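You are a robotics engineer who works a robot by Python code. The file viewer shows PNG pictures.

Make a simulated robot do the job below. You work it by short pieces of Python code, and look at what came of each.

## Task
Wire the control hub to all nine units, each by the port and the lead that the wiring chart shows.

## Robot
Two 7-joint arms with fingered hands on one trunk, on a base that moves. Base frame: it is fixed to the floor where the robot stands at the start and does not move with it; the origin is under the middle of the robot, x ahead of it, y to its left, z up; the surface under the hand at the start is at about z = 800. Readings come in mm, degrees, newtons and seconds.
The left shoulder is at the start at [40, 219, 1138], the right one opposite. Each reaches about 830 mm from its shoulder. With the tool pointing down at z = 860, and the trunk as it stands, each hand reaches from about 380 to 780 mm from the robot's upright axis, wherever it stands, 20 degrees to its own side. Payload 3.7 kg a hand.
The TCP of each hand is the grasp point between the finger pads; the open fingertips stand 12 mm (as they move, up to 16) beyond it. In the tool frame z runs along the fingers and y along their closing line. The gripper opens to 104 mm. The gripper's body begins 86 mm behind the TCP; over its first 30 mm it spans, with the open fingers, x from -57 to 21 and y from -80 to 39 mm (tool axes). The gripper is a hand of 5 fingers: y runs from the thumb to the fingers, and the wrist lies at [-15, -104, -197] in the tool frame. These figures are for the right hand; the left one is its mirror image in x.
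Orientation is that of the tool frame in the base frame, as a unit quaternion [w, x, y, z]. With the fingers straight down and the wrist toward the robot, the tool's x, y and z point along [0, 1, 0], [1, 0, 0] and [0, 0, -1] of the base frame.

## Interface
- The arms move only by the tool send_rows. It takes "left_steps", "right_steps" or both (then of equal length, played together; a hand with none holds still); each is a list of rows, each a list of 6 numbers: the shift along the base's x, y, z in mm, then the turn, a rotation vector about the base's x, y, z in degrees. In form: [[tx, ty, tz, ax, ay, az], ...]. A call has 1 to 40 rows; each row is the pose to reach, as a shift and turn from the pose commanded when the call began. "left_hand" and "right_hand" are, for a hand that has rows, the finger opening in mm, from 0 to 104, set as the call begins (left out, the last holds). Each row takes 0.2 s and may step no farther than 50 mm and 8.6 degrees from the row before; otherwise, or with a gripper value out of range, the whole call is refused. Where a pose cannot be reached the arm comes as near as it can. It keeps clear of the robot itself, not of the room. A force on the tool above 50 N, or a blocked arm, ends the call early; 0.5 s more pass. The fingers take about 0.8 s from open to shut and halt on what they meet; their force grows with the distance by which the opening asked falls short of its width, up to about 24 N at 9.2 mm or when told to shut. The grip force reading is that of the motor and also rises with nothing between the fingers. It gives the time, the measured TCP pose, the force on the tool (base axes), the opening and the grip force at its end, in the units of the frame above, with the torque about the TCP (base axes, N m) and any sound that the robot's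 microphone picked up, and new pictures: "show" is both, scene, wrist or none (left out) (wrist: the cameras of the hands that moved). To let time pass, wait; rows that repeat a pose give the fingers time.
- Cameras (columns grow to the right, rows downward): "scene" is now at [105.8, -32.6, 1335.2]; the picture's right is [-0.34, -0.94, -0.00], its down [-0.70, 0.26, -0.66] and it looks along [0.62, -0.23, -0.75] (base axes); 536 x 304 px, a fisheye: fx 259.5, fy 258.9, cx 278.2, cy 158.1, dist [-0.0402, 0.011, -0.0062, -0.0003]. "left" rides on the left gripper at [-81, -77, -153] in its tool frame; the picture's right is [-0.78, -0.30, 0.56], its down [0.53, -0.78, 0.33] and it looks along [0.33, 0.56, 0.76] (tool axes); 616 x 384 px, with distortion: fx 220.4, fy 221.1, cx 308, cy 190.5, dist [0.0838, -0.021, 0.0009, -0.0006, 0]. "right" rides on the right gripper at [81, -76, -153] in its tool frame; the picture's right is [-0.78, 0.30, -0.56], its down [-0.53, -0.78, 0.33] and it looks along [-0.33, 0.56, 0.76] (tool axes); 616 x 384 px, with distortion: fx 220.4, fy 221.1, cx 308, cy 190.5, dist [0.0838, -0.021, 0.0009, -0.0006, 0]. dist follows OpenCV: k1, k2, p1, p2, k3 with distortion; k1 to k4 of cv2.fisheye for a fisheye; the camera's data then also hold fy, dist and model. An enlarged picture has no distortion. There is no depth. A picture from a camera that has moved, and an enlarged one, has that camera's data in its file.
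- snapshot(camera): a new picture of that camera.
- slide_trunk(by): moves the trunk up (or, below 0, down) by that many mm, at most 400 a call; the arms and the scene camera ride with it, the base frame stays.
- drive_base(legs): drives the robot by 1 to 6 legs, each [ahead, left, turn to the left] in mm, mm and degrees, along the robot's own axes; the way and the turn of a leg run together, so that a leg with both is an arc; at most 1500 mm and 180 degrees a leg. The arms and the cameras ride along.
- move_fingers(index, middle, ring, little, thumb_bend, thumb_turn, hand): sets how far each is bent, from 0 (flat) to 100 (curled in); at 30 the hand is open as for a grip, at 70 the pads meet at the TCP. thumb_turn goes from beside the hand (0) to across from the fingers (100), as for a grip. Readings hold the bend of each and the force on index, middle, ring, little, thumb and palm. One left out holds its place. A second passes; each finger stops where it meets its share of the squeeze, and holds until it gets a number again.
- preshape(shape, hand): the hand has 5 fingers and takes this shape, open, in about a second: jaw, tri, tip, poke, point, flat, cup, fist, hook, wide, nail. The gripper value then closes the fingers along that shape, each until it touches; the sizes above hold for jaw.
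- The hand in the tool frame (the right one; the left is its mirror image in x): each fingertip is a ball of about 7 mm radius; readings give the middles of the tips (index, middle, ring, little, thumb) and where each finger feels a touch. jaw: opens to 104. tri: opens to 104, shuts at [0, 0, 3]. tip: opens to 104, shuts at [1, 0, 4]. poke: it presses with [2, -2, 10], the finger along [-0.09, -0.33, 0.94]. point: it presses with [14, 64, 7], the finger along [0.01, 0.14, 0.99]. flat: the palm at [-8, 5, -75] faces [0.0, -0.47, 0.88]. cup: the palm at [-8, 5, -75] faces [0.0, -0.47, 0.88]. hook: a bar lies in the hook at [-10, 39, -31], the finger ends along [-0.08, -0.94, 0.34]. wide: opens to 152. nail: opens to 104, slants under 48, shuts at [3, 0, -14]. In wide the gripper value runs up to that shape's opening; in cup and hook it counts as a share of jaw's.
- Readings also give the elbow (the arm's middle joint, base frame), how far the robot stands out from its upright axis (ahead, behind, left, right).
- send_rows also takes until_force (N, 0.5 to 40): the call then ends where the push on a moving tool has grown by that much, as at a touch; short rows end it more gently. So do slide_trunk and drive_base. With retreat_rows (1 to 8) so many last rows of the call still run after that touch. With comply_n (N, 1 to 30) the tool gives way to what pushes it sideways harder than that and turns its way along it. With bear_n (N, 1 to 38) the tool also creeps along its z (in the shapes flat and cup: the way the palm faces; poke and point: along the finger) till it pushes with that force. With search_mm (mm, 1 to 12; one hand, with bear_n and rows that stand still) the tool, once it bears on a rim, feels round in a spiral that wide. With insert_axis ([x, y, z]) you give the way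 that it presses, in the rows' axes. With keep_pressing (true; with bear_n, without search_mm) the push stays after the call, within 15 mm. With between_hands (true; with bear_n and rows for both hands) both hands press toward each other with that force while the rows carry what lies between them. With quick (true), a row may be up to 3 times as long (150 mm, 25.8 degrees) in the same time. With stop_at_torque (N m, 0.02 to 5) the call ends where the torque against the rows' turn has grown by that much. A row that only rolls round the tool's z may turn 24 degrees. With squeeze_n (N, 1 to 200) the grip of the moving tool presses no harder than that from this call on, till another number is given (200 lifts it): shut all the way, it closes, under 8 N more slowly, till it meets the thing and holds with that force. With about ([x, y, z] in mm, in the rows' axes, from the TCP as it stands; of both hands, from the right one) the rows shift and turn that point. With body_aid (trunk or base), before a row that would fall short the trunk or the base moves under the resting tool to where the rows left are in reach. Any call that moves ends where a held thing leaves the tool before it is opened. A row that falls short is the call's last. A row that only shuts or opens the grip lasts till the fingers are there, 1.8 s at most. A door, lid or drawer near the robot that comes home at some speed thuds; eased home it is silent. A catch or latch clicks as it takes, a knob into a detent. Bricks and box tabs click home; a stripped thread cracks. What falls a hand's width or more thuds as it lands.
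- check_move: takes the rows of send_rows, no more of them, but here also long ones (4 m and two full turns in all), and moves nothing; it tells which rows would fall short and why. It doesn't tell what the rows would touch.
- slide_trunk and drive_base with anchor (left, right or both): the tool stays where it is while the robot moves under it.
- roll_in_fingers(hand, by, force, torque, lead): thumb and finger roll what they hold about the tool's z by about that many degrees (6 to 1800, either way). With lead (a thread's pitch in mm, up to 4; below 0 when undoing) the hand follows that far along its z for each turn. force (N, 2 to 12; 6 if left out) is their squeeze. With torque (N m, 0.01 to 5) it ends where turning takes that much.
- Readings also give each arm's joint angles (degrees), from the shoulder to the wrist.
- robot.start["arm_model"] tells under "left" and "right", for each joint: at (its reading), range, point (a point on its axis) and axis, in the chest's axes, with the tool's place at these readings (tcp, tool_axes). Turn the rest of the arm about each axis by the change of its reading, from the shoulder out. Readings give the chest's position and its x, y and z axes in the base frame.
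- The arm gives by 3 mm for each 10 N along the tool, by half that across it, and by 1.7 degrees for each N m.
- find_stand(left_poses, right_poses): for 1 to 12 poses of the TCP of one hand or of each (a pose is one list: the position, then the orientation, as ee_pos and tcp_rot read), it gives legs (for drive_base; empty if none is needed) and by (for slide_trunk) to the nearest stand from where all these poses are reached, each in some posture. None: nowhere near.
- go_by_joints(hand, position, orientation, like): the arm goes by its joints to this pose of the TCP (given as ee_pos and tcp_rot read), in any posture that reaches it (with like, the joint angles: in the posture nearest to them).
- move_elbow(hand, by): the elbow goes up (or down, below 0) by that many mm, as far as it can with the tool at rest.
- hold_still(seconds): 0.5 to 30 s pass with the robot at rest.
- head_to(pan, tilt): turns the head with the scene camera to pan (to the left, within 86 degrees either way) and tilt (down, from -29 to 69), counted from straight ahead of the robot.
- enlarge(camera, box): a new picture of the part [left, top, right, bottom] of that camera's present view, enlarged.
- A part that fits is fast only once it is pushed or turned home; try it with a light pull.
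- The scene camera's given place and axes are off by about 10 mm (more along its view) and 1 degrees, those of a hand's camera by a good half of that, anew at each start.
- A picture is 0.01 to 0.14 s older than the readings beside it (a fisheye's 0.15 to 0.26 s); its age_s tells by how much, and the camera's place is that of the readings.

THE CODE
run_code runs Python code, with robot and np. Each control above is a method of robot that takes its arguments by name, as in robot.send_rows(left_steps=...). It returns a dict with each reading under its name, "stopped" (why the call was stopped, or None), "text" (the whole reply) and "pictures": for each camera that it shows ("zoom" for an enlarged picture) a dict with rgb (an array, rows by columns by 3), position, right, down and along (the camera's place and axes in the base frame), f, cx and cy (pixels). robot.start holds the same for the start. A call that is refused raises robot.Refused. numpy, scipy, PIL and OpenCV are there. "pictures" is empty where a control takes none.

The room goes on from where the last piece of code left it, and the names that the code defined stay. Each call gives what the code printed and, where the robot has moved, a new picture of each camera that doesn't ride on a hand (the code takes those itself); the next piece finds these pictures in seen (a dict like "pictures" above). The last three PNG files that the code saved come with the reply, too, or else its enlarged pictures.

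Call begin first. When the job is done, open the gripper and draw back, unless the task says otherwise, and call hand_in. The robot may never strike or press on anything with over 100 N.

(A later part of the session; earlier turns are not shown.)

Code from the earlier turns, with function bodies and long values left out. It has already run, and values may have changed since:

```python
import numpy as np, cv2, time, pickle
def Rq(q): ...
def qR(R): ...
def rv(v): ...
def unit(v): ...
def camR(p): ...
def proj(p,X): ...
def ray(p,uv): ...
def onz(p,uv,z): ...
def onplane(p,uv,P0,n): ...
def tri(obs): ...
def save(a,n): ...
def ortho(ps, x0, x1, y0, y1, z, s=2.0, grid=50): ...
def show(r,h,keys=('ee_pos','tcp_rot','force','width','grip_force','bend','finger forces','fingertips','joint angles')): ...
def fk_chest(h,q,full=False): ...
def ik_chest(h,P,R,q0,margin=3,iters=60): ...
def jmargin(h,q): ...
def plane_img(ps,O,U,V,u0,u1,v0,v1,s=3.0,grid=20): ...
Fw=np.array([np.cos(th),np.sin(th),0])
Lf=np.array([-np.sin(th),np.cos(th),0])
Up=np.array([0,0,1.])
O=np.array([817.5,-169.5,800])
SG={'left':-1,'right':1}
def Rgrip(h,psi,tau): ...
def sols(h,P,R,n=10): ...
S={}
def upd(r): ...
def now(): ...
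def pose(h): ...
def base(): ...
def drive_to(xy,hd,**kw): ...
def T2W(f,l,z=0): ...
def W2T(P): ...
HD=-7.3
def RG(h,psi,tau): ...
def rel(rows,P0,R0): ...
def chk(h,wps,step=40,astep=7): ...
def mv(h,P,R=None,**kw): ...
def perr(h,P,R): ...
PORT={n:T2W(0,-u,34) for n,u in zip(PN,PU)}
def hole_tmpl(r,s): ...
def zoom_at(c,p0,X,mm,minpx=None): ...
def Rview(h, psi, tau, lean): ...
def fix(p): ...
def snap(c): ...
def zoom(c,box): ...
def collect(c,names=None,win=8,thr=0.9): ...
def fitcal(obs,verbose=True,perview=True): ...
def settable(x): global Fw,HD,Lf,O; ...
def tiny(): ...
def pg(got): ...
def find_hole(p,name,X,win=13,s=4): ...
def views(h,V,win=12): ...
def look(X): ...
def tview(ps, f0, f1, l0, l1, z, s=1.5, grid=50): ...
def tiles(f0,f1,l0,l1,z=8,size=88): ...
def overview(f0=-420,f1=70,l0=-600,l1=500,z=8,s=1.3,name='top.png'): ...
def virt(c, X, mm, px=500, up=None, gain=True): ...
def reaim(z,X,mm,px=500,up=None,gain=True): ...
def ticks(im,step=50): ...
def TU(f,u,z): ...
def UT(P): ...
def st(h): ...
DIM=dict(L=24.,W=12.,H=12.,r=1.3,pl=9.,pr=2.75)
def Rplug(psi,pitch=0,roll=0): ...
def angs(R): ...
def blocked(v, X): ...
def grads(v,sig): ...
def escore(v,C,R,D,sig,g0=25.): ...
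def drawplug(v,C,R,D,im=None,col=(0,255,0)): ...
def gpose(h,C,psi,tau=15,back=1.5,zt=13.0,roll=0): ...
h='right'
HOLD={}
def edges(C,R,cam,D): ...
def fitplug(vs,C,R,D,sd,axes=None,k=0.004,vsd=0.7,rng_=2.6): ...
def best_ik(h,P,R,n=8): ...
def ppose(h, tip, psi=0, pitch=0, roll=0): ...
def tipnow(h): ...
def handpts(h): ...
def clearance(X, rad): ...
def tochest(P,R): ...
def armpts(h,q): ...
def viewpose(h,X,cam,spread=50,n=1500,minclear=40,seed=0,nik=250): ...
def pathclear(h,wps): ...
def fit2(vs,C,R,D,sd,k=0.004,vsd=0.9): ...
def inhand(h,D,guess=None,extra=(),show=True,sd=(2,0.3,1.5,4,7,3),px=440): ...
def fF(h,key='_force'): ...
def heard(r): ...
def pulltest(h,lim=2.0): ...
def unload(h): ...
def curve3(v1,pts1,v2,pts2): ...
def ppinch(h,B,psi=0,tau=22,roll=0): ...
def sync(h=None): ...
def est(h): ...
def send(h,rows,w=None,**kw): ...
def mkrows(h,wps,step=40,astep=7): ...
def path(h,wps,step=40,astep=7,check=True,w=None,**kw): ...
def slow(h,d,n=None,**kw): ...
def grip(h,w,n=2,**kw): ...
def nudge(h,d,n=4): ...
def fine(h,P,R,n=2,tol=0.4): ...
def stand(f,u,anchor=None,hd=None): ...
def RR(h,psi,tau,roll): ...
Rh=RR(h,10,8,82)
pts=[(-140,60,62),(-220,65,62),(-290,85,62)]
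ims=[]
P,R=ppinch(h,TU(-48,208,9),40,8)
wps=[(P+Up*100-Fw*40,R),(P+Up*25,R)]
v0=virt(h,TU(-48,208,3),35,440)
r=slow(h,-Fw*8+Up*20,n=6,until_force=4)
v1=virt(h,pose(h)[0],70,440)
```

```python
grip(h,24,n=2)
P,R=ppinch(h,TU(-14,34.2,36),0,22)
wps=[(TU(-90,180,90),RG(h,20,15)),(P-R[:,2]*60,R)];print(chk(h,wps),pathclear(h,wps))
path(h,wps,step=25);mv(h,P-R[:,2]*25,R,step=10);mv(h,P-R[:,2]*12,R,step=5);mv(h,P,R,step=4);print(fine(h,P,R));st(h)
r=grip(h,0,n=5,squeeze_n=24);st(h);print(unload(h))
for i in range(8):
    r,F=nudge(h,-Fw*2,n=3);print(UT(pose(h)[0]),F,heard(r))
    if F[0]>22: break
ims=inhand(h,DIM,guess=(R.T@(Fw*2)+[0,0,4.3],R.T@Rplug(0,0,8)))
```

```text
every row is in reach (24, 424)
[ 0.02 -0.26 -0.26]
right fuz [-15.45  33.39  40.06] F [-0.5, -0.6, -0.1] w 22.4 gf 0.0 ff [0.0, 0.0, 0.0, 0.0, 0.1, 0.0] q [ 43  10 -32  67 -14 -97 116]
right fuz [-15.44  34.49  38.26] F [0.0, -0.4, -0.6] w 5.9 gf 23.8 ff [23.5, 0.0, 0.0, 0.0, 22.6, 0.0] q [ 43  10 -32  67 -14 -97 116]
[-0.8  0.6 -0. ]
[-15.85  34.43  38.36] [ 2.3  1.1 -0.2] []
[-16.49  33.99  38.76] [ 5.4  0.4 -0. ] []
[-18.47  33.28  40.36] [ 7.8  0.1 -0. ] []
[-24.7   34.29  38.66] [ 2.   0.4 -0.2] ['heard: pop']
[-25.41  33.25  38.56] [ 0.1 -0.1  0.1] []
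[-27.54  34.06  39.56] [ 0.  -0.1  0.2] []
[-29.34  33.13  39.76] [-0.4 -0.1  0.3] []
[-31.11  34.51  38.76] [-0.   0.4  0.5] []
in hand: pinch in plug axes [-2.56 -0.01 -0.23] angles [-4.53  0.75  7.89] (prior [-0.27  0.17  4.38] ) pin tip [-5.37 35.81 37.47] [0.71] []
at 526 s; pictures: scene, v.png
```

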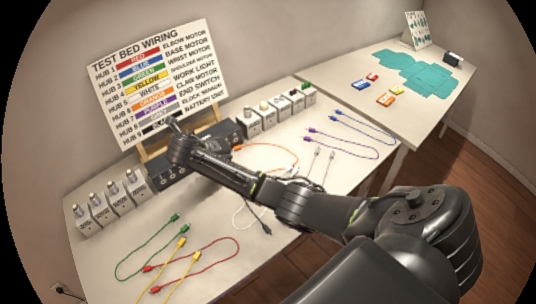

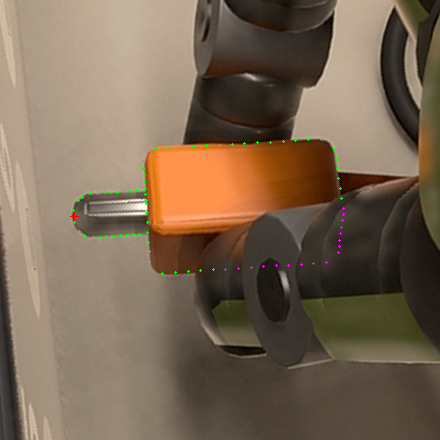

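```python
wps=[(TU(-70,40,70),RG(h,0,22)),(TU(-140,110,220),RG(h,30,22)),(TU(-230,230,370),RG(h,70,15))]
w2=[(TU(-300,240,390),RG(h,80,15)),(TU(-370,240,390),RG(h,90,15))]
print(chk(h,wps+w2))
r=path(h,wps,step=20,astep=4);st(h);now()
look(TU(-100,150,50));p=snap('scene');a=tview(tiles(-300,20,-350,50,6),-300,20,-350,50,6,1.4)
r=path(h,w2[:1],step=12,astep=4);st(h);now()
b=tview(tiles(-300,20,-350,50,6),-300,20,-350,50,6,1.4)
save(np.hstack([a,b]),'top.png')
```

```text
every row is in reach
right fuz [-231.19  230.21  369.36] F [0.2, -0.2, 0.9] w 5.7 gf 24.0 ff [22.2, 0.0, 0.0, 0.0, 22.2, 0.0] q [  29   74   17  109   76 -100   39]
right fuz [-299.36  240.06  390.06] F [-0.1, 0.2, -0.1] w 5.7 gf 24.2 ff [23.1, 0.0, 0.0, 0.0, 23.1, 0.0] q [  13   73   44  110   86 -110   27]
at 537 s; pictures: scene, top.png
```

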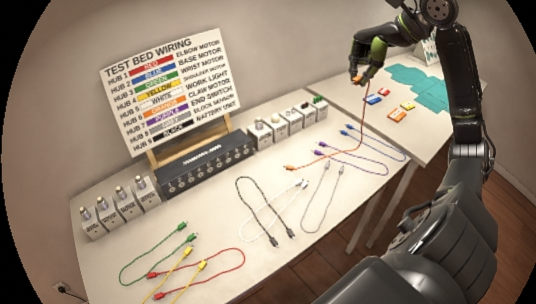

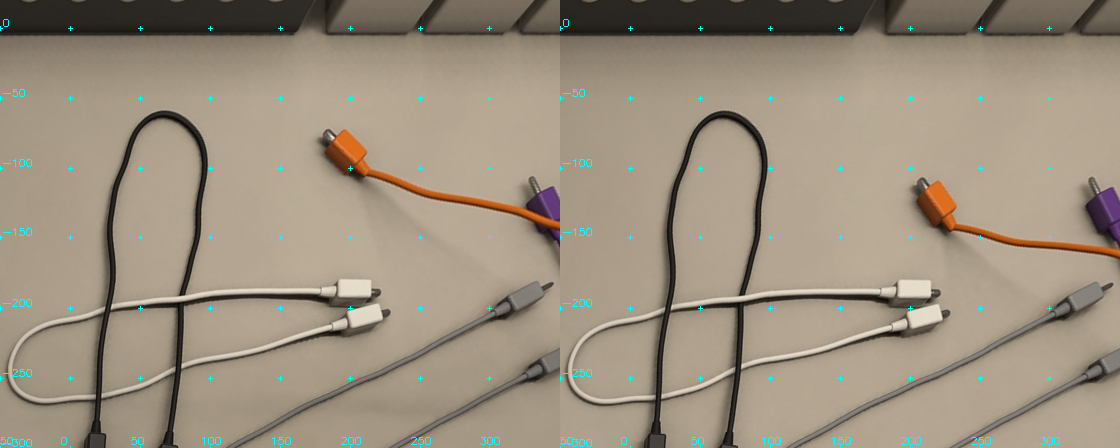

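```python
r=upd(robot.move_elbow(hand=h,by=120));sync(h);st(h)
P,R=ppose(h,PORT['h6']-Fw*25+Up*3)
wps=[(TU(-225,50,335),RG(h,85,15)),(TU(-175,-65,250),RG(h,85,15)),(TU(-140,-110,170),RG(h,60,18)),(TU(-85,-50,100),RG(h,15,22)),(P,R)]
print(chk(h,wps),pathclear(h,wps))
r=path(h,wps[:3],step=15,astep=4);st(h)
a=tview(tiles(-300,20,-350,200,6),-300,20,-350,200,6,1.3)
save(a,'top.png')
```

```text
right fuz [-299.12  240.44  391.36] F [-0.4, 0.8, -0.7] w 5.6 gf 24.1 ff [23.2, 0.1, 0.0, 0.0, 23.1, 0.0] q [-55  79  97 110  97 -91  27]
every row is in reach (79, 325)
right fuz [-140.16 -110.41  169.06] F [0.2, -0.1, -0.2] w 5.6 gf 24.1 ff [22.5, 0.0, 0.0, 0.1, 22.4, 0.1] q [  50   31  -52  119   24 -102   92]
at 550 s; pictures: scene, top.png
```

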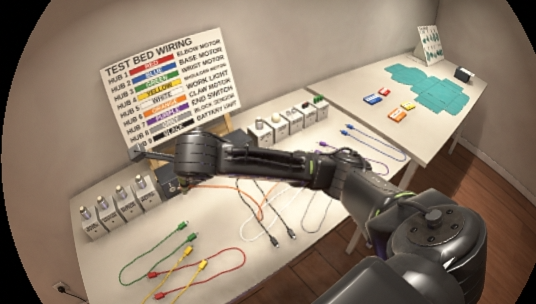

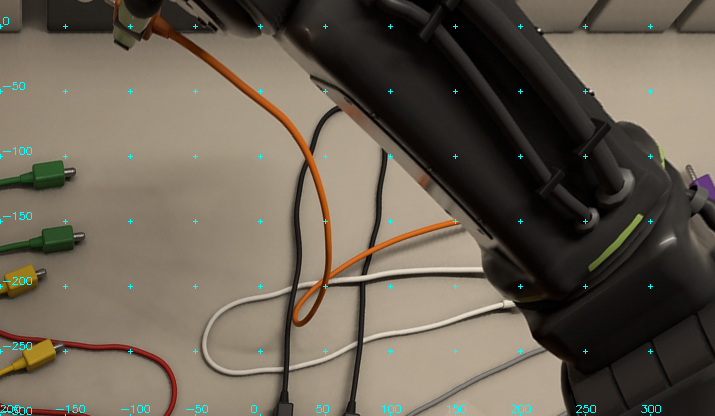

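```python
r=path(h,wps[3:],step=12,astep=4);now();st(h)
ims=inhand(h,DIM,show=False,sd=(1.5,0.3,1.2,4,6,6))
P,R=ppose(h,PORT['h6']-Fw*10);print(UT(P),angs(R@np.diag([1,-1,-1])))
save(np.hstack(ims),'v.png')
```

```text
right fuz [-50.68  34.71  40.26] F [-0.7, 1.2, -0.6] w 5.2 gf 24.2 ff [23.1, 0.0, 0.0, 0.0, 23.1, 0.0] q [  44   23  -49   80    3 -101  124]
in hand: pinch in plug axes [-2.01 -0.38  0.47] angles [ 4.15 -2.58  7.14] (prior [ 6.14 -0.28  0.42] ) pin tip [-26.23  31.24  35.59] [0.68] []
[-34.82  35.72  38.56] [ 0.13 23.67  0.  ]
at 555 s; pictures: scene, v.png
```

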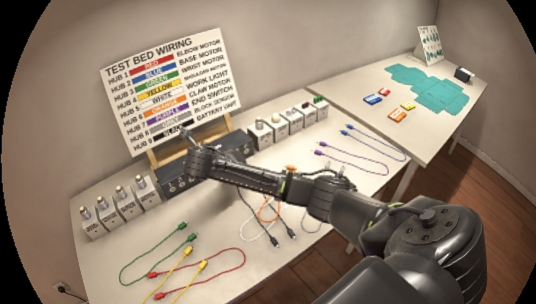

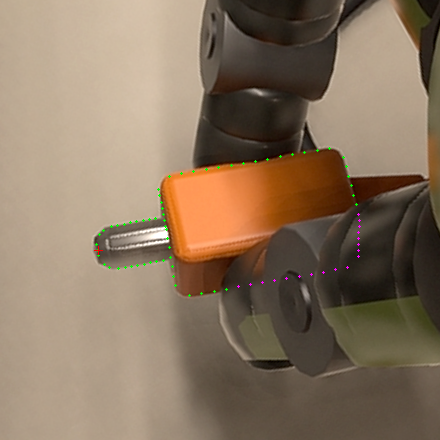

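```python
lib20=r'''
def align(h,port,roll=0,dists=(10,3.5),extra=(),px=380):
    D=HOLD[h][2];ims=[]
    for d in dists:
        P,R=ppose(h,PORT[port]-Fw*d,roll=roll)
        r=mv(h,P,R,step=4,astep=1.5,until_force=5)
        if r['stopped']: raise RuntimeError('touched while lining up')
        now();ims+=inhand(h,D,show=False,sd=(1.2,0.3,1.0,4,5,6),extra=extra,px=px)
    c,r_,D=HOLD[h];P,R=est(h);e=UT(P+R@(c+r_[:,0]*(12+D['pl'])))-UT(PORT[port]);print('tip minus port',e)
    if np.hypot(e[1],e[2])>0.5: slow(h,Lf*e[1]-Up*e[2],n=2)
    return ims
def press(h,N=13,search=3.5):
    D=HOLD[h][2];gap=-UT(tipnow(h))[0];P0=UT(est(h)[0]);t0=S['time']
    r=send(h,[[0]*6]*5,bear_n=N,search_mm=search,insert_axis=Fw.tolist())
    d=UT(pose(h)[0])-P0
    print('press:',(r['stopped'] or '')[:70],heard(r),'went',d,'of',round(gap+D['pl'],1),'F',fF(h),'t',round(S['time']-t0,1))
    return bool(heard(r)) and 'snap' in heard(r)[0],d[0]-gap-D['pl']
def seat(h,N=13):
    unload(h)
    r=send(h,[[0]*6]*8,bear_n=N,insert_axis=Fw.tolist());print('home:',r['stopped'],UT(pose(h)[0]),fF(h),heard(r))
    hs=[];f0=UT(pose(h)[0])[0];F=fF(h)
    for i in range(9):
        r,F=nudge(h,-Fw*float(np.clip((2.6-F[0])*0.45,0.5,4)),n=3);hs+=heard(r)
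        if F[0]>2.0 or UT(pose(h)[0])[0]<f0-6: break
    print('pull',F,'at',UT(pose(h)[0]),hs);ok=F[0]>2.0 and not hs
    r=send(h,[[0]*6]*5,bear_n=5,insert_axis=Fw.tolist());print('rest',unload(h),UT(pose(h)[0]),heard(r))
    return ok
def leave(h,port,w=19,px=380):
    D=HOLD[h][2];c,r_,_=HOLD[h];P,R=est(h);rl=angs(R@r_)[2]
    r=grip(h,w,n=4);hs=heard(r)
    r=slow(h,-R[:,2]*32,n=8,until_force=5);hs+=heard(r)
    if r['stopped']: print('STOP on leaving',fF(h));return []
    mv(h,est(h)[0]-Fw*40+Up*12,R,step=15);now()
    X=PORT[port]-Fw*12;v=virt(h,X,28,px)
    D2=dict(D);C,Rp,sc=fitplug([v],X,Rplug(0,0,rl),D2,[1.5,.5,.5,5,3,3]);print('seated?',UT(C)-UT(X),angs(Rp),sc,hs)
    return [drawplug(v,C,Rp,D)]
'''
open('lib20.py','w').write(lib20); exec(lib20)
ims=align(h,'h6')
snapd,short=press(h)
ims.append(virt(h,PORT['h6']-Fw*12,28,380)['rgb'])
save(np.hstack(ims),'v.png')
```

```text
in hand: pinch in plug axes [-0.23  0.23 -0.9 ] angles [-0.32  0.35  1.51] (prior [1.88 0.27 0.09] ) pin tip [-11.34  33.97  36.45] [0.66] []
in hand: pinch in plug axes [-1.16 -0.39  0.42] angles [ 0.43 -0.3   7.6 ] (prior [ 2.31 -0.24  0.46] ) pin tip [-3.08 33.44 34.13] [0.66] []
tip minus port [-2.78 -0.84 -1.12]
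press: stopped in row 5 (right hand): it sank and bears again, or is held fro ['heard: snap'] went [12.96 -1.25  0.47] of 12.5 F [-7.4 -1.   1.3] t 10.0
at 569 s; pictures: scene, v.png
```

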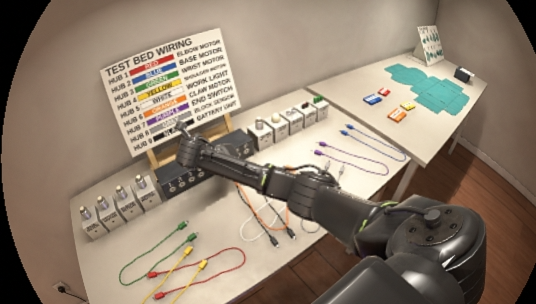

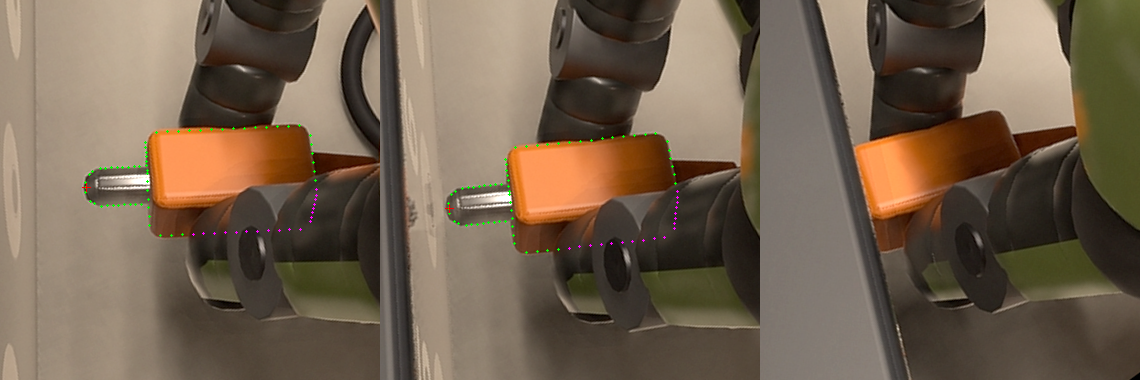

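```python
print(seat(h));ims=leave(h,'h6')
path(h,[(TU(-110,80,150),RG(h,20,20)),(TU(-240,420,230),RG(h,60,10))]);now()
look(TU(-150,150,0))
Z=tiles(-380,30,-450,150,6);a=tview(Z,-380,30,-450,150,6,1.5)
save(a,'top.png');save(ims[0],'v.png')
```

```text
home: None [-12.98  34.96  39.76] [-12.2  -1.6   2.4] []
pull [2.9 0.3 0.1] at [-15.36  34.28  38.06] []
rest [-1.6  0.5  0. ] [-16.39  35.09  39.56] []
True
seated? [0.3  1.14 0.56] [ 4.14  3.04 12.42] [0.48] []
at 592 s; pictures: scene, top.png, v.png
```

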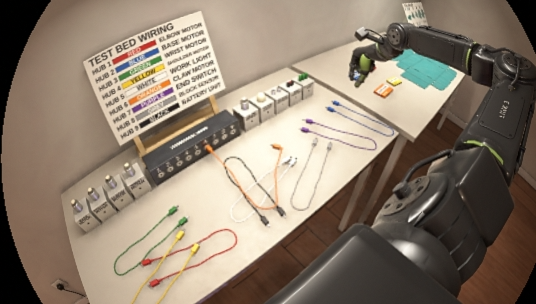

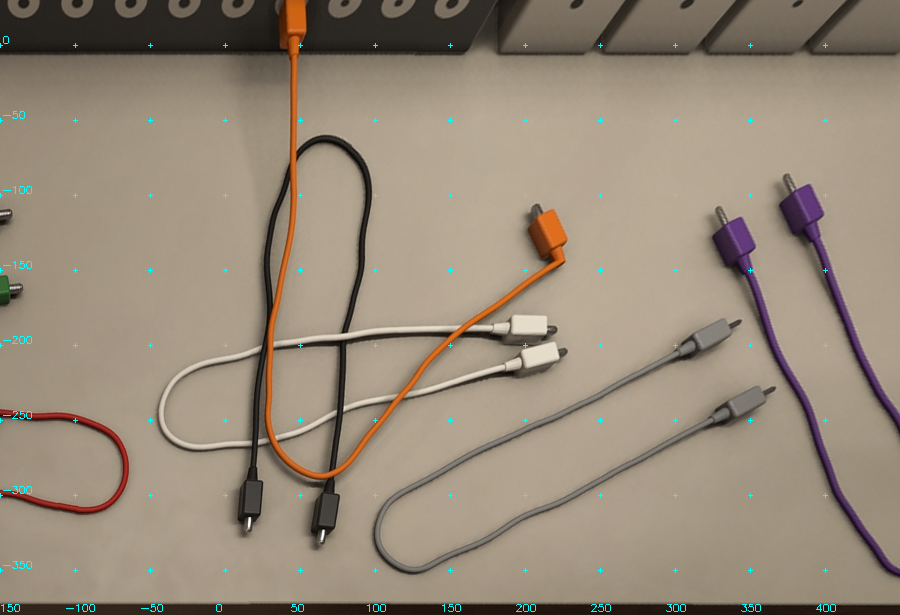

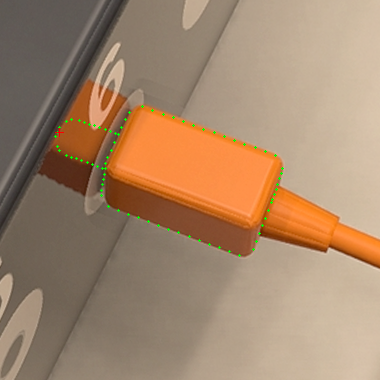

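```python
lib21=r'''
PLUG={}
def hover(h,f,u,psi,D,tau=22,via=(),z=6,sd=(3,3,0.7,3,3,8),hpsi=None,w=24,px=420,hz=60):
    C=TU(f,u,z);P,R=gpose(h,C,psi if hpsi is None else hpsi,tau);p=Rplug(psi if hpsi is None else hpsi)[:,0]
    Ph=P+Up*hz-p*22
    wps=list(via)+[(Ph+Up*50,R),(Ph,R)];cl=pathclear(h,wps)
    if min(cl)<5: raise RuntimeError('clearance %s'%(cl,))
    path(h,wps,w=w);now()
    v=virt(h,C,34,px);C,Rp,sc=fitplug([v],C,Rplug(psi),D,sd,axes=Rplug(psi))
    C=C+est(h)[0]-pose(h)[0]
    PLUG[h]=(C,Rp,D);print('plug at',UT(C),angs(Rp),sc,'clear',cl);st(h)
    return [drawplug(v,C-(est(h)[0]-pose(h)[0]),Rp,D)]
def pick(h,tau=22,back=1.5,w=22,roll=0,lift=25,px=420,touch=True):
    C,Rp,D=PLUG[h];psi=angs(Rp)[0];zt=UT(C)[2]-6
    P,R=gpose(h,C,psi,tau,back,12.0+(0 if touch else max(zt,0)),roll)
    t=chk(h,[(P,R)])
    if not t.startswith('every'): raise RuntimeError(t)
    mv(h,P+Up*24,R,step=12,w=w);r=mv(h,P+Up*4,R,step=4,until_force=4)
    if r['stopped']: st(h);raise RuntimeError('early touch')
    if touch: r=slow(h,[0,0,-7],n=9,until_force=2.5)
    else: r=slow(h,[0,0,-4],n=5,until_force=2.5)
    z=UT(pose(h)[0])[2]
    if touch and z>14.0:
        r=slow(h,[0,0,12-z],n=4,until_force=3);z=UT(pose(h)[0])[2]
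    print('down at z',round(z,1),fF(h))
    if touch and z>14.3: raise RuntimeError('fingers stand on something')
    P,R=est(h);g=(R.T@(C-P),R.T@Rp)
    r=grip(h,0,n=5,squeeze_n=24);print('width',S[h+'_width'],S[h+'_finger forces'])
    r=slow(h,Up*lift,n=5,until_force=5);now()
    return inhand(h,D,g,show=False,px=px,sd=(2,0.3,1.5,4,7,5))
def showims(ims,name='v.png'):
    H=max(i.shape[0] for i in ims);save(np.hstack([np.pad(i,((0,H-i.shape[0]),(0,0),(0,0))) for i in ims]),name)
'''
open('lib21.py','w').write(lib21); exec(lib21)
stand(-645,-110)
ims=hover(h,-123,215,20,DIM)
ims+=pick(h)
showims(ims)
```

```text
base [-642.26 -111.78] 0.4
plug at [-125.19  214.17    5.83] [24.89  1.12  4.78] [0.63] clear (56, 503)
right fuz [-145.67  221.19   74.46] F [0.2, 0.1, -0.1] w 21.0 gf 0.1 ff [0.1, 0.1, 0.1, 0.0, 0.0, 0.1] q [ 25  47 -35 113  11 -96 112]
down at z 12.1 [-0.5 -0.6  0.5]
width 8.7 [10.3, 0.0, 0.0, 0.1, 10.2, 0.0]
in hand: pinch in plug axes [-0.69  0.01  3.91] angles [27.92 -2.83  2.6 ] (prior [29.21  1.42  3.94] ) pin tip [-107.12  203.2    30.32] [0.66] []
at 606 s; pictures: scene, v.png
```

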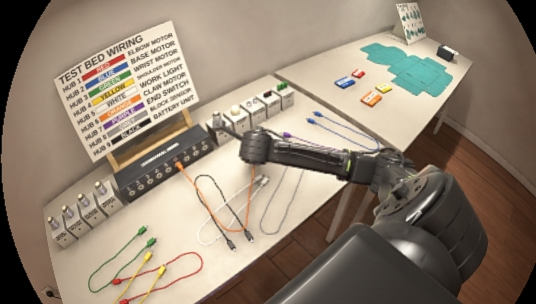

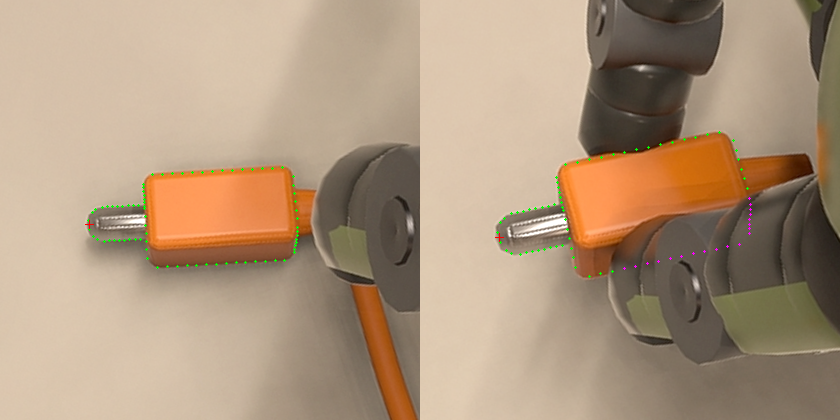

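```python
r=grip(h,0,n=4,squeeze_n=24);print(S[h+'_finger forces'],S[h+'_width'])
P,R=ppose(h,PORT['claw']-Fw*22+Up*3)
r=mv(h,P,R,step=10,astep=3);now();st(h)
ims=inhand(h,DIM,show=False,px=380,sd=(1.5,0.3,1.2,4,6,6))
ims+=align(h,'claw')
st(h);showims(ims)
```

```text
[9.2, 0.0, 0.1, 0.1, 9.2, 0.0] 8.4
right fuz [-46.91 215.89  44.86] F [-0.2, 0.0, 0.3] w 8.4 gf 10.2 ff [9.1, 0.0, 0.0, 0.0, 9.3, 0.0] q [ 40  26 -39  79  -3 -98 123]
in hand: pinch in plug axes [ 0.46 -0.17  2.58] angles [-1.    0.29 -1.53] (prior [-4.4   0.01  0.63] ) pin tip [-22.71 215.12  39.52] [0.67] []
in hand: pinch in plug axes [-1.28  0.15  1.75] angles [-2.79  0.95  7.38] (prior [-1.27 -0.    2.85] ) pin tip [ -9.3  215.33  34.55] [0.65] []
in hand: pinch in plug axes [-0.26 -0.46  2.92] angles [ 1.83 -0.8   0.85] (prior [5.94 0.46 3.37] ) pin tip [ -4.21 214.08  34.02] [0.6] []
tip minus port [-4.98 -1.15 -1.21]
right fuz [-28.94 218.87  40.26] F [0.0, 0.0, -0.2] w 8.9 gf 10.8 ff [9.6, 0.0, 0.1, 0.1, 9.7, 0.0] q [ 42  25 -39  74  -1 -94 120]
at 614 s; pictures: scene, v.png
```

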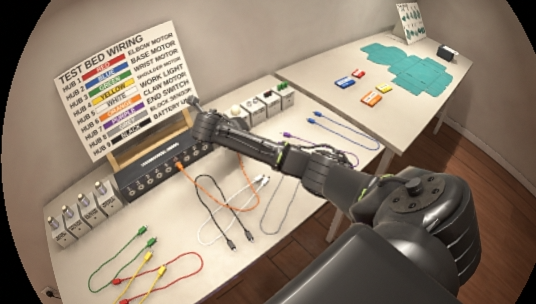

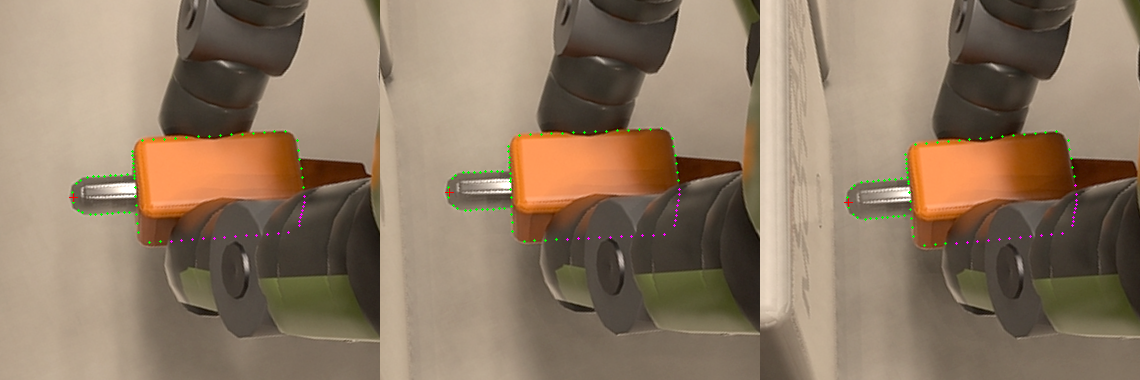

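```python
lib22=r'''
def locate(h,names,win=14,thr=0.7):
    p0=snap(h);out={};ims=[];dP=est(h)[0]-pose(h)[0] if h!='scene' else 0
    for n in names:
        z=zoom_at(h,p0,PORT[n],25)
        if z is None: continue
        Y,sc,im=find_hole(z,n,PORT[n],win)
        if sc>thr:
            X=onz(z,proj(z,Y),PORT[n][2]-(dP[2] if h!='scene' else 0))+dP;out[n]=UT(X)-UT(PORT[n]);ims.append(im)
    print('holes',{k:np.round(v[:2],1).tolist() for k,v in out.items()});return out,ims
'''
open('lib22.py','w').write(lib22); exec(lib22)
P,R=est(h)
for d in (35,55):
    mv(h,P-Fw*d+Up*0,R,step=8);now();out,ims=locate(h,['h9','claw','light','block'])
v=virt(h,PORT['claw']-Fw*25,50,500);im=v['rgb'].copy();cv2.drawMarker(im,tuple(np.round(proj(v,PORT['claw'])).astype(int)),(0,255,0),cv2.MARKER_CROSS,7,1)
showims([im]+ims)
```

```text
holes {'h9': [-0.9, -0.3], 'claw': [-0.8, -0.6], 'light': [-0.8, -0.9], 'block': [-0.8, -1.1]}
holes {'h9': [-0.3, 0.5], 'claw': [-0.3, 0.7], 'light': [-0.2, 1.0], 'block': [-0.3, 1.4]}
at 618 s; pictures: scene, v.png
```

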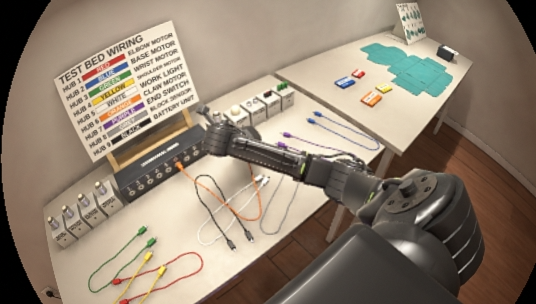

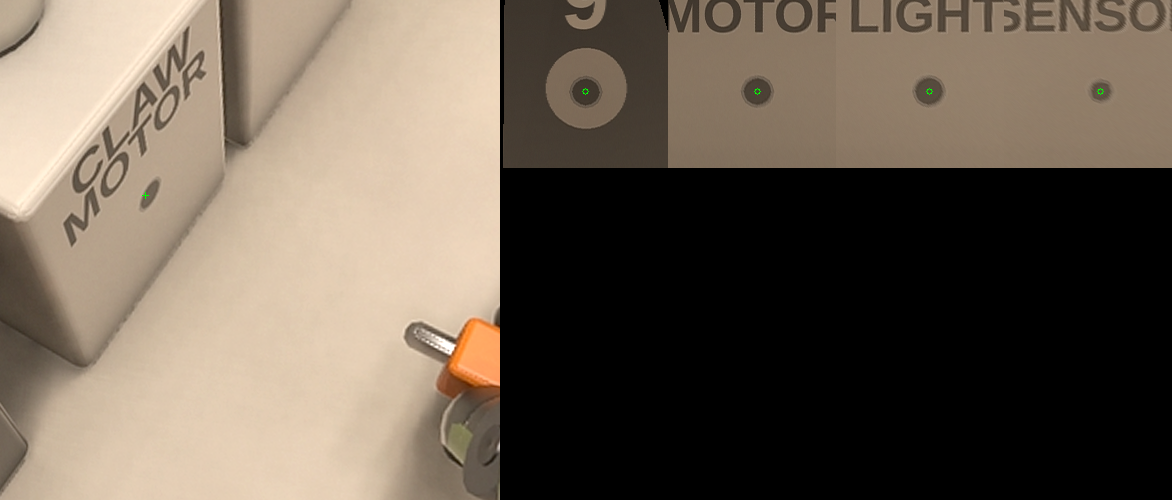

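```python
lib23=r'''
TARGET={}
def inhand(h,D,guess=None,extra=(),show=True,sd=(2,0.3,1.5,4,7,3),px=440):
    P,R=pose(h);ft=np.array(S[h+'_fingertips']);mid=(ft[0]+ft[4])/2;n=unit(ft[0]-ft[4])
    if guess is None: guess=HOLD[h][:2]
    c,r=guess;c=np.array(c,float)
    ny=n*np.sign(n@r[:,1]);ny=unit(ny+r[:,1]);a=unit(r[:,0]-ny*(ny@r[:,0]));r=np.array([a,ny,np.cross(a,ny)]).T
    c=c-ny*((c-mid)@ny)*0.6
    C0=P+R@c;R0=R@r
    vs=[virt(k,C0+R0[:,0]*9,31,px) for k in (h,)+tuple(extra)]
    C,Rr,sc,offs=fit2(vs,C0,R0,D,sd)
    HOLD[h]=(R.T@(C-P),R.T@Rr,D)
    print('in hand: pinch',np.round(Rr.T@(P+R@mid-C),1),'angles',np.round(angs(Rr),1),'tip',np.round(UT(C+Rr[:,0]*(12+D['pl'])),1),sc,offs if offs else '')
    ims=[drawplug(v,C+([0]+offs)[i],Rr,D) for i,v in enumerate(vs)]
    if TARGET.get(h):
        X=PORT[TARGET[h]]
        for v,im in zip(vs,ims):
            for s in(3,6,9): cv2.circle(im,tuple(np.round(proj(v,X-Fw*s)).astype(int)),1,(0,0,255),-1)
            cv2.drawMarker(im,tuple(np.round(proj(v,X)).astype(int)),(0,0,255),cv2.MARKER_TILTED_CROSS,7,1)
    if show: save(np.hstack(ims),'v.png')
    return ims
'''
open('lib23.py','w').write(lib23); exec(lib23)
TARGET[h]='claw'
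ims=align(h,'claw',dists=(14,8,3.5),px=440);showims(ims)
```

```text
in hand: pinch [-0.9  0.1  1.4] angles [ 0.6 -0.2 -1. ] tip [-12.7 214.4  36.1] [0.63] 
in hand: pinch [-0.8 -0.3  4.1] angles [ 1.2 -0.9 -1.4] tip [ -7.9 213.4  32.6] [0.63] 
in hand: pinch [-0.4  0.4  1. ] angles [ 0.9  0.1 -2.6] tip [ -1.8 216.4  35.9] [0.56] 
tip minus port [-2.22  0.8   2.1 ]
at 625 s; pictures: scene, v.png
```

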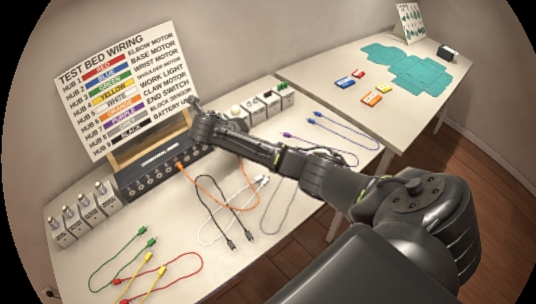

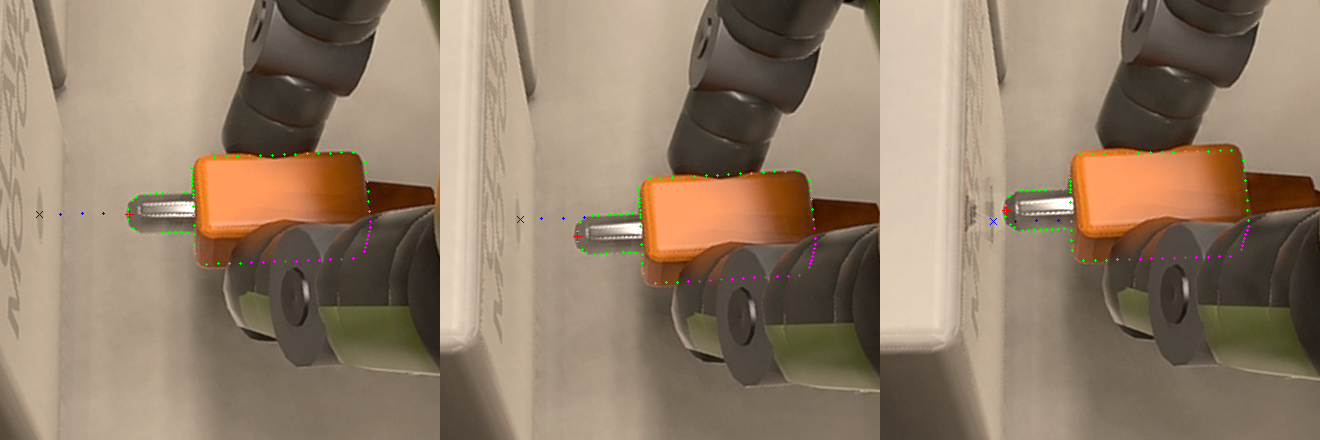

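```python
snapd,short=press(h)
ims=[virt(h,PORT['claw']-Fw*12,28,380)['rgb']]
print(S[h+'_finger forces'])
if snapd:
    ok=seat(h);print(ok)
    if ok: ims+=leave(h,'claw')
showims(ims)
```

```text
press: stopped in row 5 (right hand): it sank and bears again, or is held fro [] went [ 9.07 -0.19  0.65] of 12.1 F [-7.7  0.3  1. ] t 3.3
[21.6, 0.0, 0.0, 0.1, 21.8, 0.0]
at 628 s; pictures: scene, v.png
```

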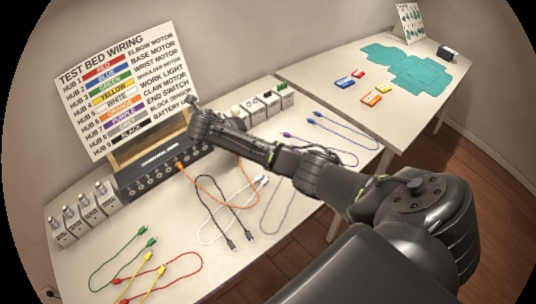

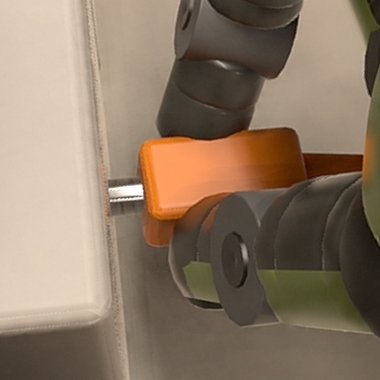

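```python
P0=UT(pose(h)[0])
r=send(h,[[0]*6]*10,bear_n=14,insert_axis=Fw.tolist());print(r['stopped'],UT(pose(h)[0])-P0,fF(h),heard(r),S[h+'_finger forces'])
ims=[virt(h,PORT['claw']-Fw*12,28,380)['rgb']];showims(ims)
```

```text
None [ 0.54 -0.66 -0.3 ] [-13.8  -1.4   1.7] [] [21.7, 0.0, 0.0, 0.0, 24.1, 0.0]
at 630 s; pictures: scene, v.png
```

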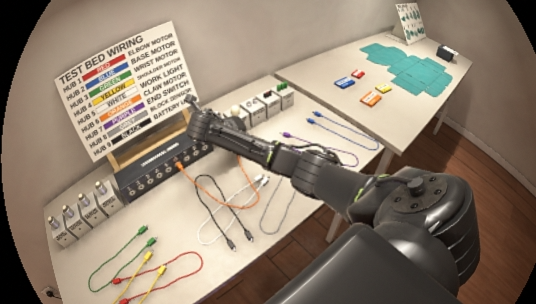

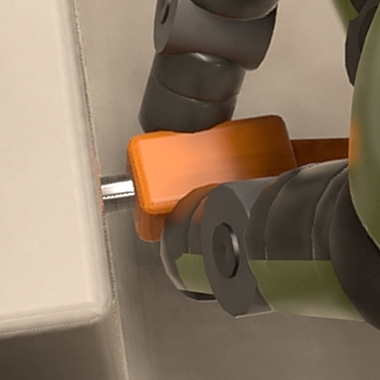

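```python
print(unload(h));st(h)
ims=inhand(h,DIM,show=False,px=500,sd=(2,0.4,1.5,4,9,6))
print(S[h+'_fingertips'][0],S[h+'_fingertips'][4])
v=virt('scene',PORT['claw']-Fw*12,30,500)
showims(ims+[v['rgb']])
```

```text
[-2.7 -0.2 -0.4]
right fuz [-17.16 214.    39.76] F [-2.5, 0.3, 0.8] w 8.0 gf 24.2 ff [21.7, 0.1, 0.0, 0.0, 21.9, 0.1] q [ 43  22 -38  69  -4 -93 122]
in hand: pinch [-0.1  0.6  0.6] angles [-4.4 -1.4  5.4] tip [  6.7 214.9  36.1] [0.42] 
[0.4, 9.4, 4.4] [2.4, -12.2, 2.5]
at 634 s; pictures: scene, v.png
```

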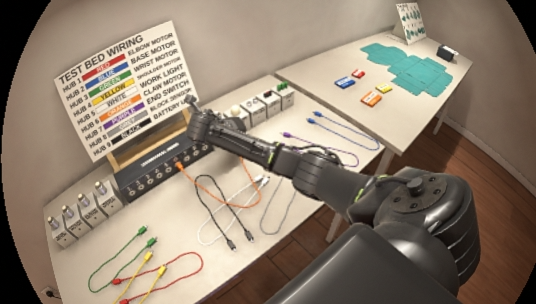

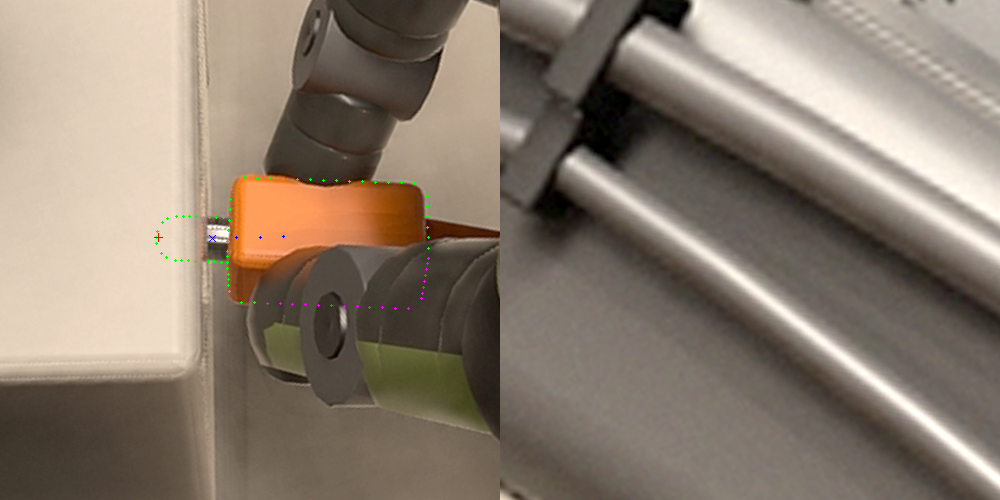

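```python
slow(h,-Lf*0.8,n=1)
snapd,short=press(h,N=14,search=2)
ims=[virt(h,PORT['claw']-Fw*12,28,380)['rgb']];showims(ims)
```

```text
press: stopped in row 5 (right hand): it sank and bears again, or is held fro ['heard: snap'] went [4.71 1.15 0.7 ] of 2.4 F [-8.8 -1.6  2.6] t 3.8
at 638 s; pictures: scene, v.png
```

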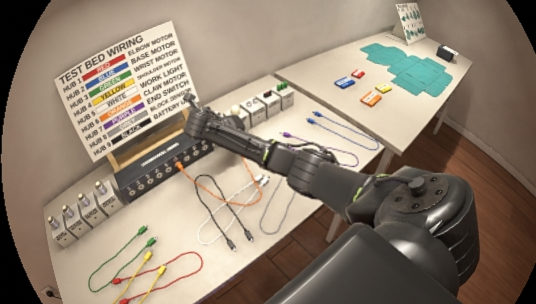

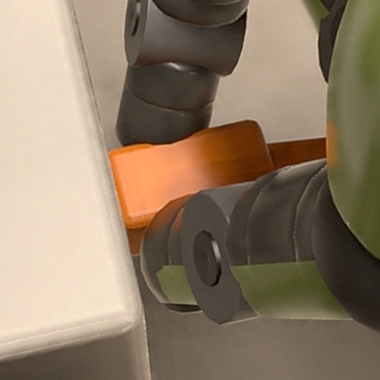

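```python
ok=seat(h);print(ok);TARGET[h]=None
ims=leave(h,'claw')
def park(h,z=240):
    b=UT(np.r_[base()[:2],800]);s=SG[h]
    P,R=est(h);T=UT(P)
    wps=[(TU(min(T[0],-110),T[1],max(T[2],170)),R),(TU(b[0]+380,b[1]+s*470,z+20),RG(h,s*60,12))]
    path(h,wps);now()
park(h)
look(TU(-170,150,0))
Z=overview(-380,30,-600,150,6,1.5);showims(ims)
```

```text
home: None [-12.78 216.69  41.96] [-13.3  -2.7   0.7] []
pull [ 3.7 -1.1 -1.3] at [-14.87 215.79  40.96] []
rest [-0.8  1.1 -1.2] [-12.9  214.39  40.46] []
True
seated? [ 0.96 -0.5  -0.14] [0.38 4.04 9.  ] [0.43] []
at 662 s; pictures: scene, top.png, v.png
```

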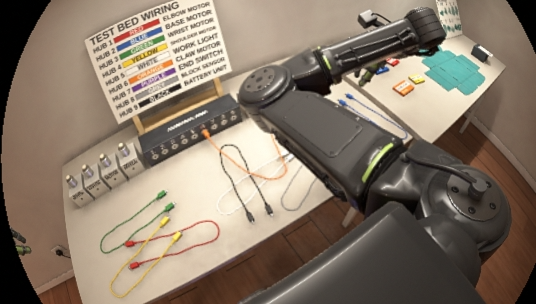

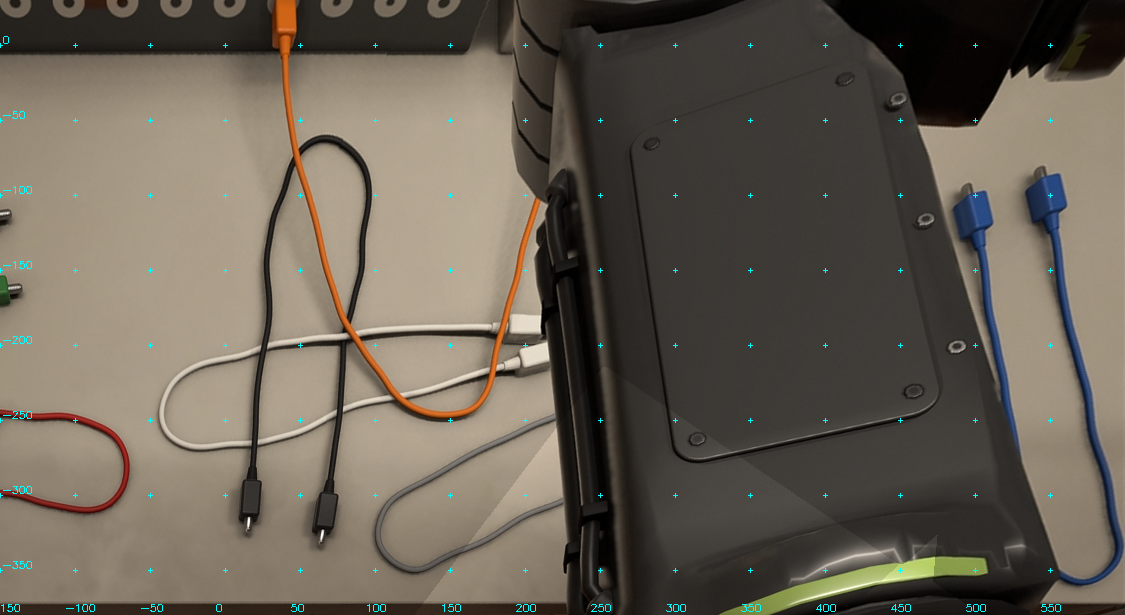

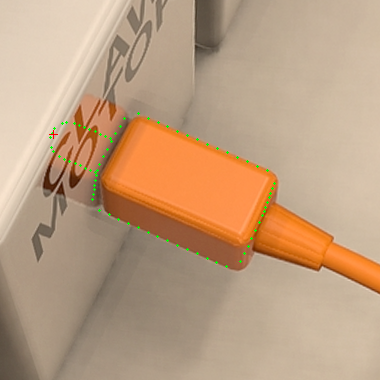

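```python
st('right');print(UT(S['right_elbow']));st('left');print(UT(S['left_elbow']),S['chest position'])
P,R=est('right')
for q3 in (-70,-40,-10,30):
    q,ok=ik_chest('right',*tochest(P,R),[40,80,q3,100,60,-70,60]);print(ok,np.round(q),UT(armpts('right',q)[0][10]))
```

```text
right fuz [-261.62  358.36  259.66] F [-0.4, -0.9, 0.0] w 18.1 gf 0.0 ff [0.0, 0.1, 0.0, 0.0, 0.0, 0.0] q [  76   -4   68  122  -46 -115  -62]
[-289.51  103.87  327.26]
left fuz [-232.81 -489.41  250.16] F [0.2, 0.0, 0.4] w 21.3 gf 0.0 ff [0.0, 0.1, 0.0, 0.0, 0.1, 0.1] q [ 74  94 -66 129  66 -69  75]
[-603.39 -647.76  407.56] [197.6, 27.3, 1198.0]
True [ 54. 110. -53. 121.  80. -54.  56.] [-667.29  409.42  464.64]
True [ 37. 116. -43. 121.  83. -44.  58.] [-663.68  397.16  508.8 ]
True [ 34. 117. -42. 121.  84. -42.  58.] [-661.93  393.55  518.83]
True [  10.   50.   37.  121.   51. -109.   32.] [-550.64  358.13  211.85]
at 662 s; pictures: none, as the robot has not moved
```

```python
lib24=r'''
QP=[50,95,-50,120,75,-62,55]
def byj(h,P,R,like=QP):
    r=upd(robot.go_by_joints(hand=h,position=[float(v) for v in P],orientation=qR(R),like=[float(v) for v in like]));sync(h)
    if r['stopped']: print('STOPPED',r['stopped'])
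    return r
def RB(ah,lat,z):
    # point given from the robot: ahead, to the left, height over the table
    b=base();a=np.radians(b[2]);return np.array([b[0]+ah*np.cos(a)-lat*np.sin(a),b[1]+ah*np.sin(a)+lat*np.cos(a),O[2]+z])
def park(h,z=280):
    s=SG[h];P,R=est(h);T=UT(P)
    if T[2]<200 or T[0]>-170: path(h,[(TU(min(T[0],-170),T[1]+s*30,max(T[2],200)),rv([0,0,s*15])@R if abs(S[h+'_joint angles'][5])>90 else R)])
    byj(h,RB(350,-s*480,z),Rgrip(h,base()[2]+s*65,10));now()
'''
open('lib24.py','w').write(lib24); exec(lib24)
park('right');st('right');print(UT(S['right_elbow']))
Z=overview(-380,30,-600,150,6,1.5)
```

```text
right fuz [-289.53  365.9   280.26] F [-0.5, -0.1, 0.4] w 18.1 gf 0.1 ff [0.0, 0.1, 0.0, 0.0, 0.1, 0.0] q [ 51 118 -50 122  90 -49  45]
[-695.51  396.07  495.86]
at 668 s; pictures: scene, top.png
```

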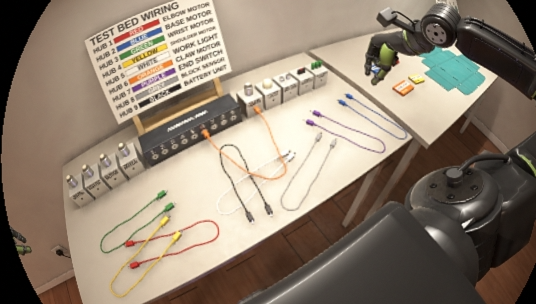

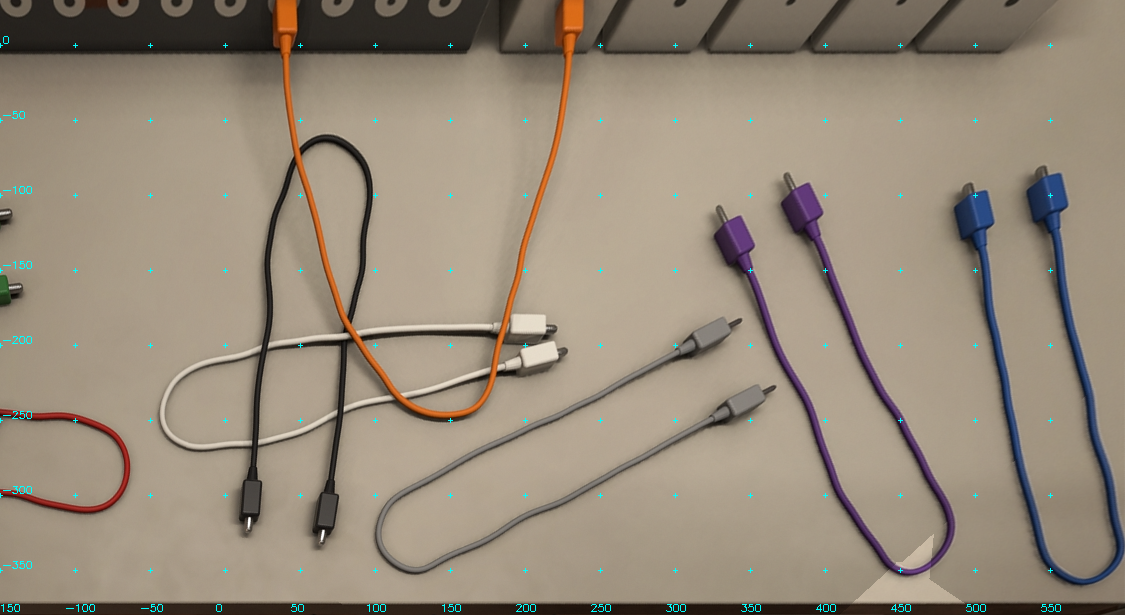

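```python
lib25=r'''
LEGS=[(-320,-490),(-320,558),(-380,685)]
def chest_for(f,u,hd,zc=1205):
    a=np.radians(HD+hd);C=rv([0,0,HD+hd]);p=TU(f,u,0);p[2]=zc;return p+C[:,0]*5,C
def margin_at(h,poses,f,u,hd,zc=1205):
    c,C=chest_for(f,u,hd,zc);m=1e9;qs=[]
    for P,R in poses:
        best=None
        for q0 in([50,30,-50,75,15,-90,110],[45,60,-55,95,55,-55,40]):
            q,ok=ik_chest(h,C.T@(P-c),C.T@R,q0,margin=1,iters=25)
            if ok and q[5]<0:
                sc=min(jmargin(h,q),(q[3]-25)*0.7,30)
                if best is None or sc>best[0]: best=(sc,q)
                if sc>15: break
        if best is None: return -1,None
        m=min(m,best[0]);qs.append(best[1])
    return m,qs
def plan_stand(h,poses,hds=(0,),fs=(-620,-650,-680,-710,-750),us=None,top=3):
    b=UT(np.r_[base()[:2],800]);mid=np.mean([UT(P)[1] for P,R in poses]);out=[]
    for hd in hds:
        for f in fs:
            for u in (us if us is not None else mid-SG[h]*np.arange(50,501,50)):
                if min(np.hypot(f-a,u-c) for a,c in LEGS)<410: continue
                m,qs=margin_at(h,poses,f,u,hd)
                if m>0: out.append((m-0.006*np.hypot(f-b[0],u-b[1])-0.05*abs(hd),m,f,float(u),hd,qs))
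    out.sort(key=lambda a:-a[0])
    for o in out[:top]: print(round(o[1]),o[2],round(o[3]),o[4],[np.round(q).astype(int).tolist() for q in o[5]])
    return out
def portpose(h,port,d=0,tau=22,roll=0): return ppinch(h,PORT[port]-Fw*(13.5+d)+Up*2.5,0,tau,roll)
'''
open('lib25.py','w').write(lib25); exec(lib25)
t0=time.time()
for port in ('light','block','h5','h8'):
    print(port);out=plan_stand('left',[portpose('left',port),portpose('left',port,60)],hds=(0,-20,-40),top=2)
print(time.time()-t0)
ims=[]
for pan,tilt in ((-80,40),(80,40)):
    r=upd(robot.head_to(pan=pan,tilt=tilt));ims.append(r['pictures']['scene']['rgb'])
showims(ims)
```

```text
light
16 -750 485 -40 [[28, 58, -31, 74, 22, -96, 139], [22, 67, -38, 91, 31, -99, 154]]
13 -750 485 -20 [[54, 27, -45, 49, 7, -91, 129], [44, 34, -44, 72, 9, -102, 134]]
block
11 -750 505 -20 [[57, 20, -46, 43, 5, -91, 131], [47, 27, -46, 68, 7, -104, 136]]
9 -750 505 -40 [[36, 52, -37, 72, 20, -100, 142], [27, 58, -36, 89, 25, -106, 151]]
h5
28 -710 400 -20 [[38, 53, -37, 65, 19, -81, 123], [25, 62, -34, 84, 23, -86, 132]]
22 -710 350 -20 [[40, 49, -39, 68, 16, -87, 126], [28, 57, -36, 86, 20, -93, 134]]
h8
21 -750 352 -40 [[22, 64, -28, 75, 26, -91, 139], [7, 71, -24, 92, 32, -94, 151]]
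20 -750 402 -20 [[50, 38, -42, 53, 11, -85, 124], [39, 46, -40, 75, 14, -94, 131]]
1.4435458183288574
at 672 s; pictures: scene, v.png
```

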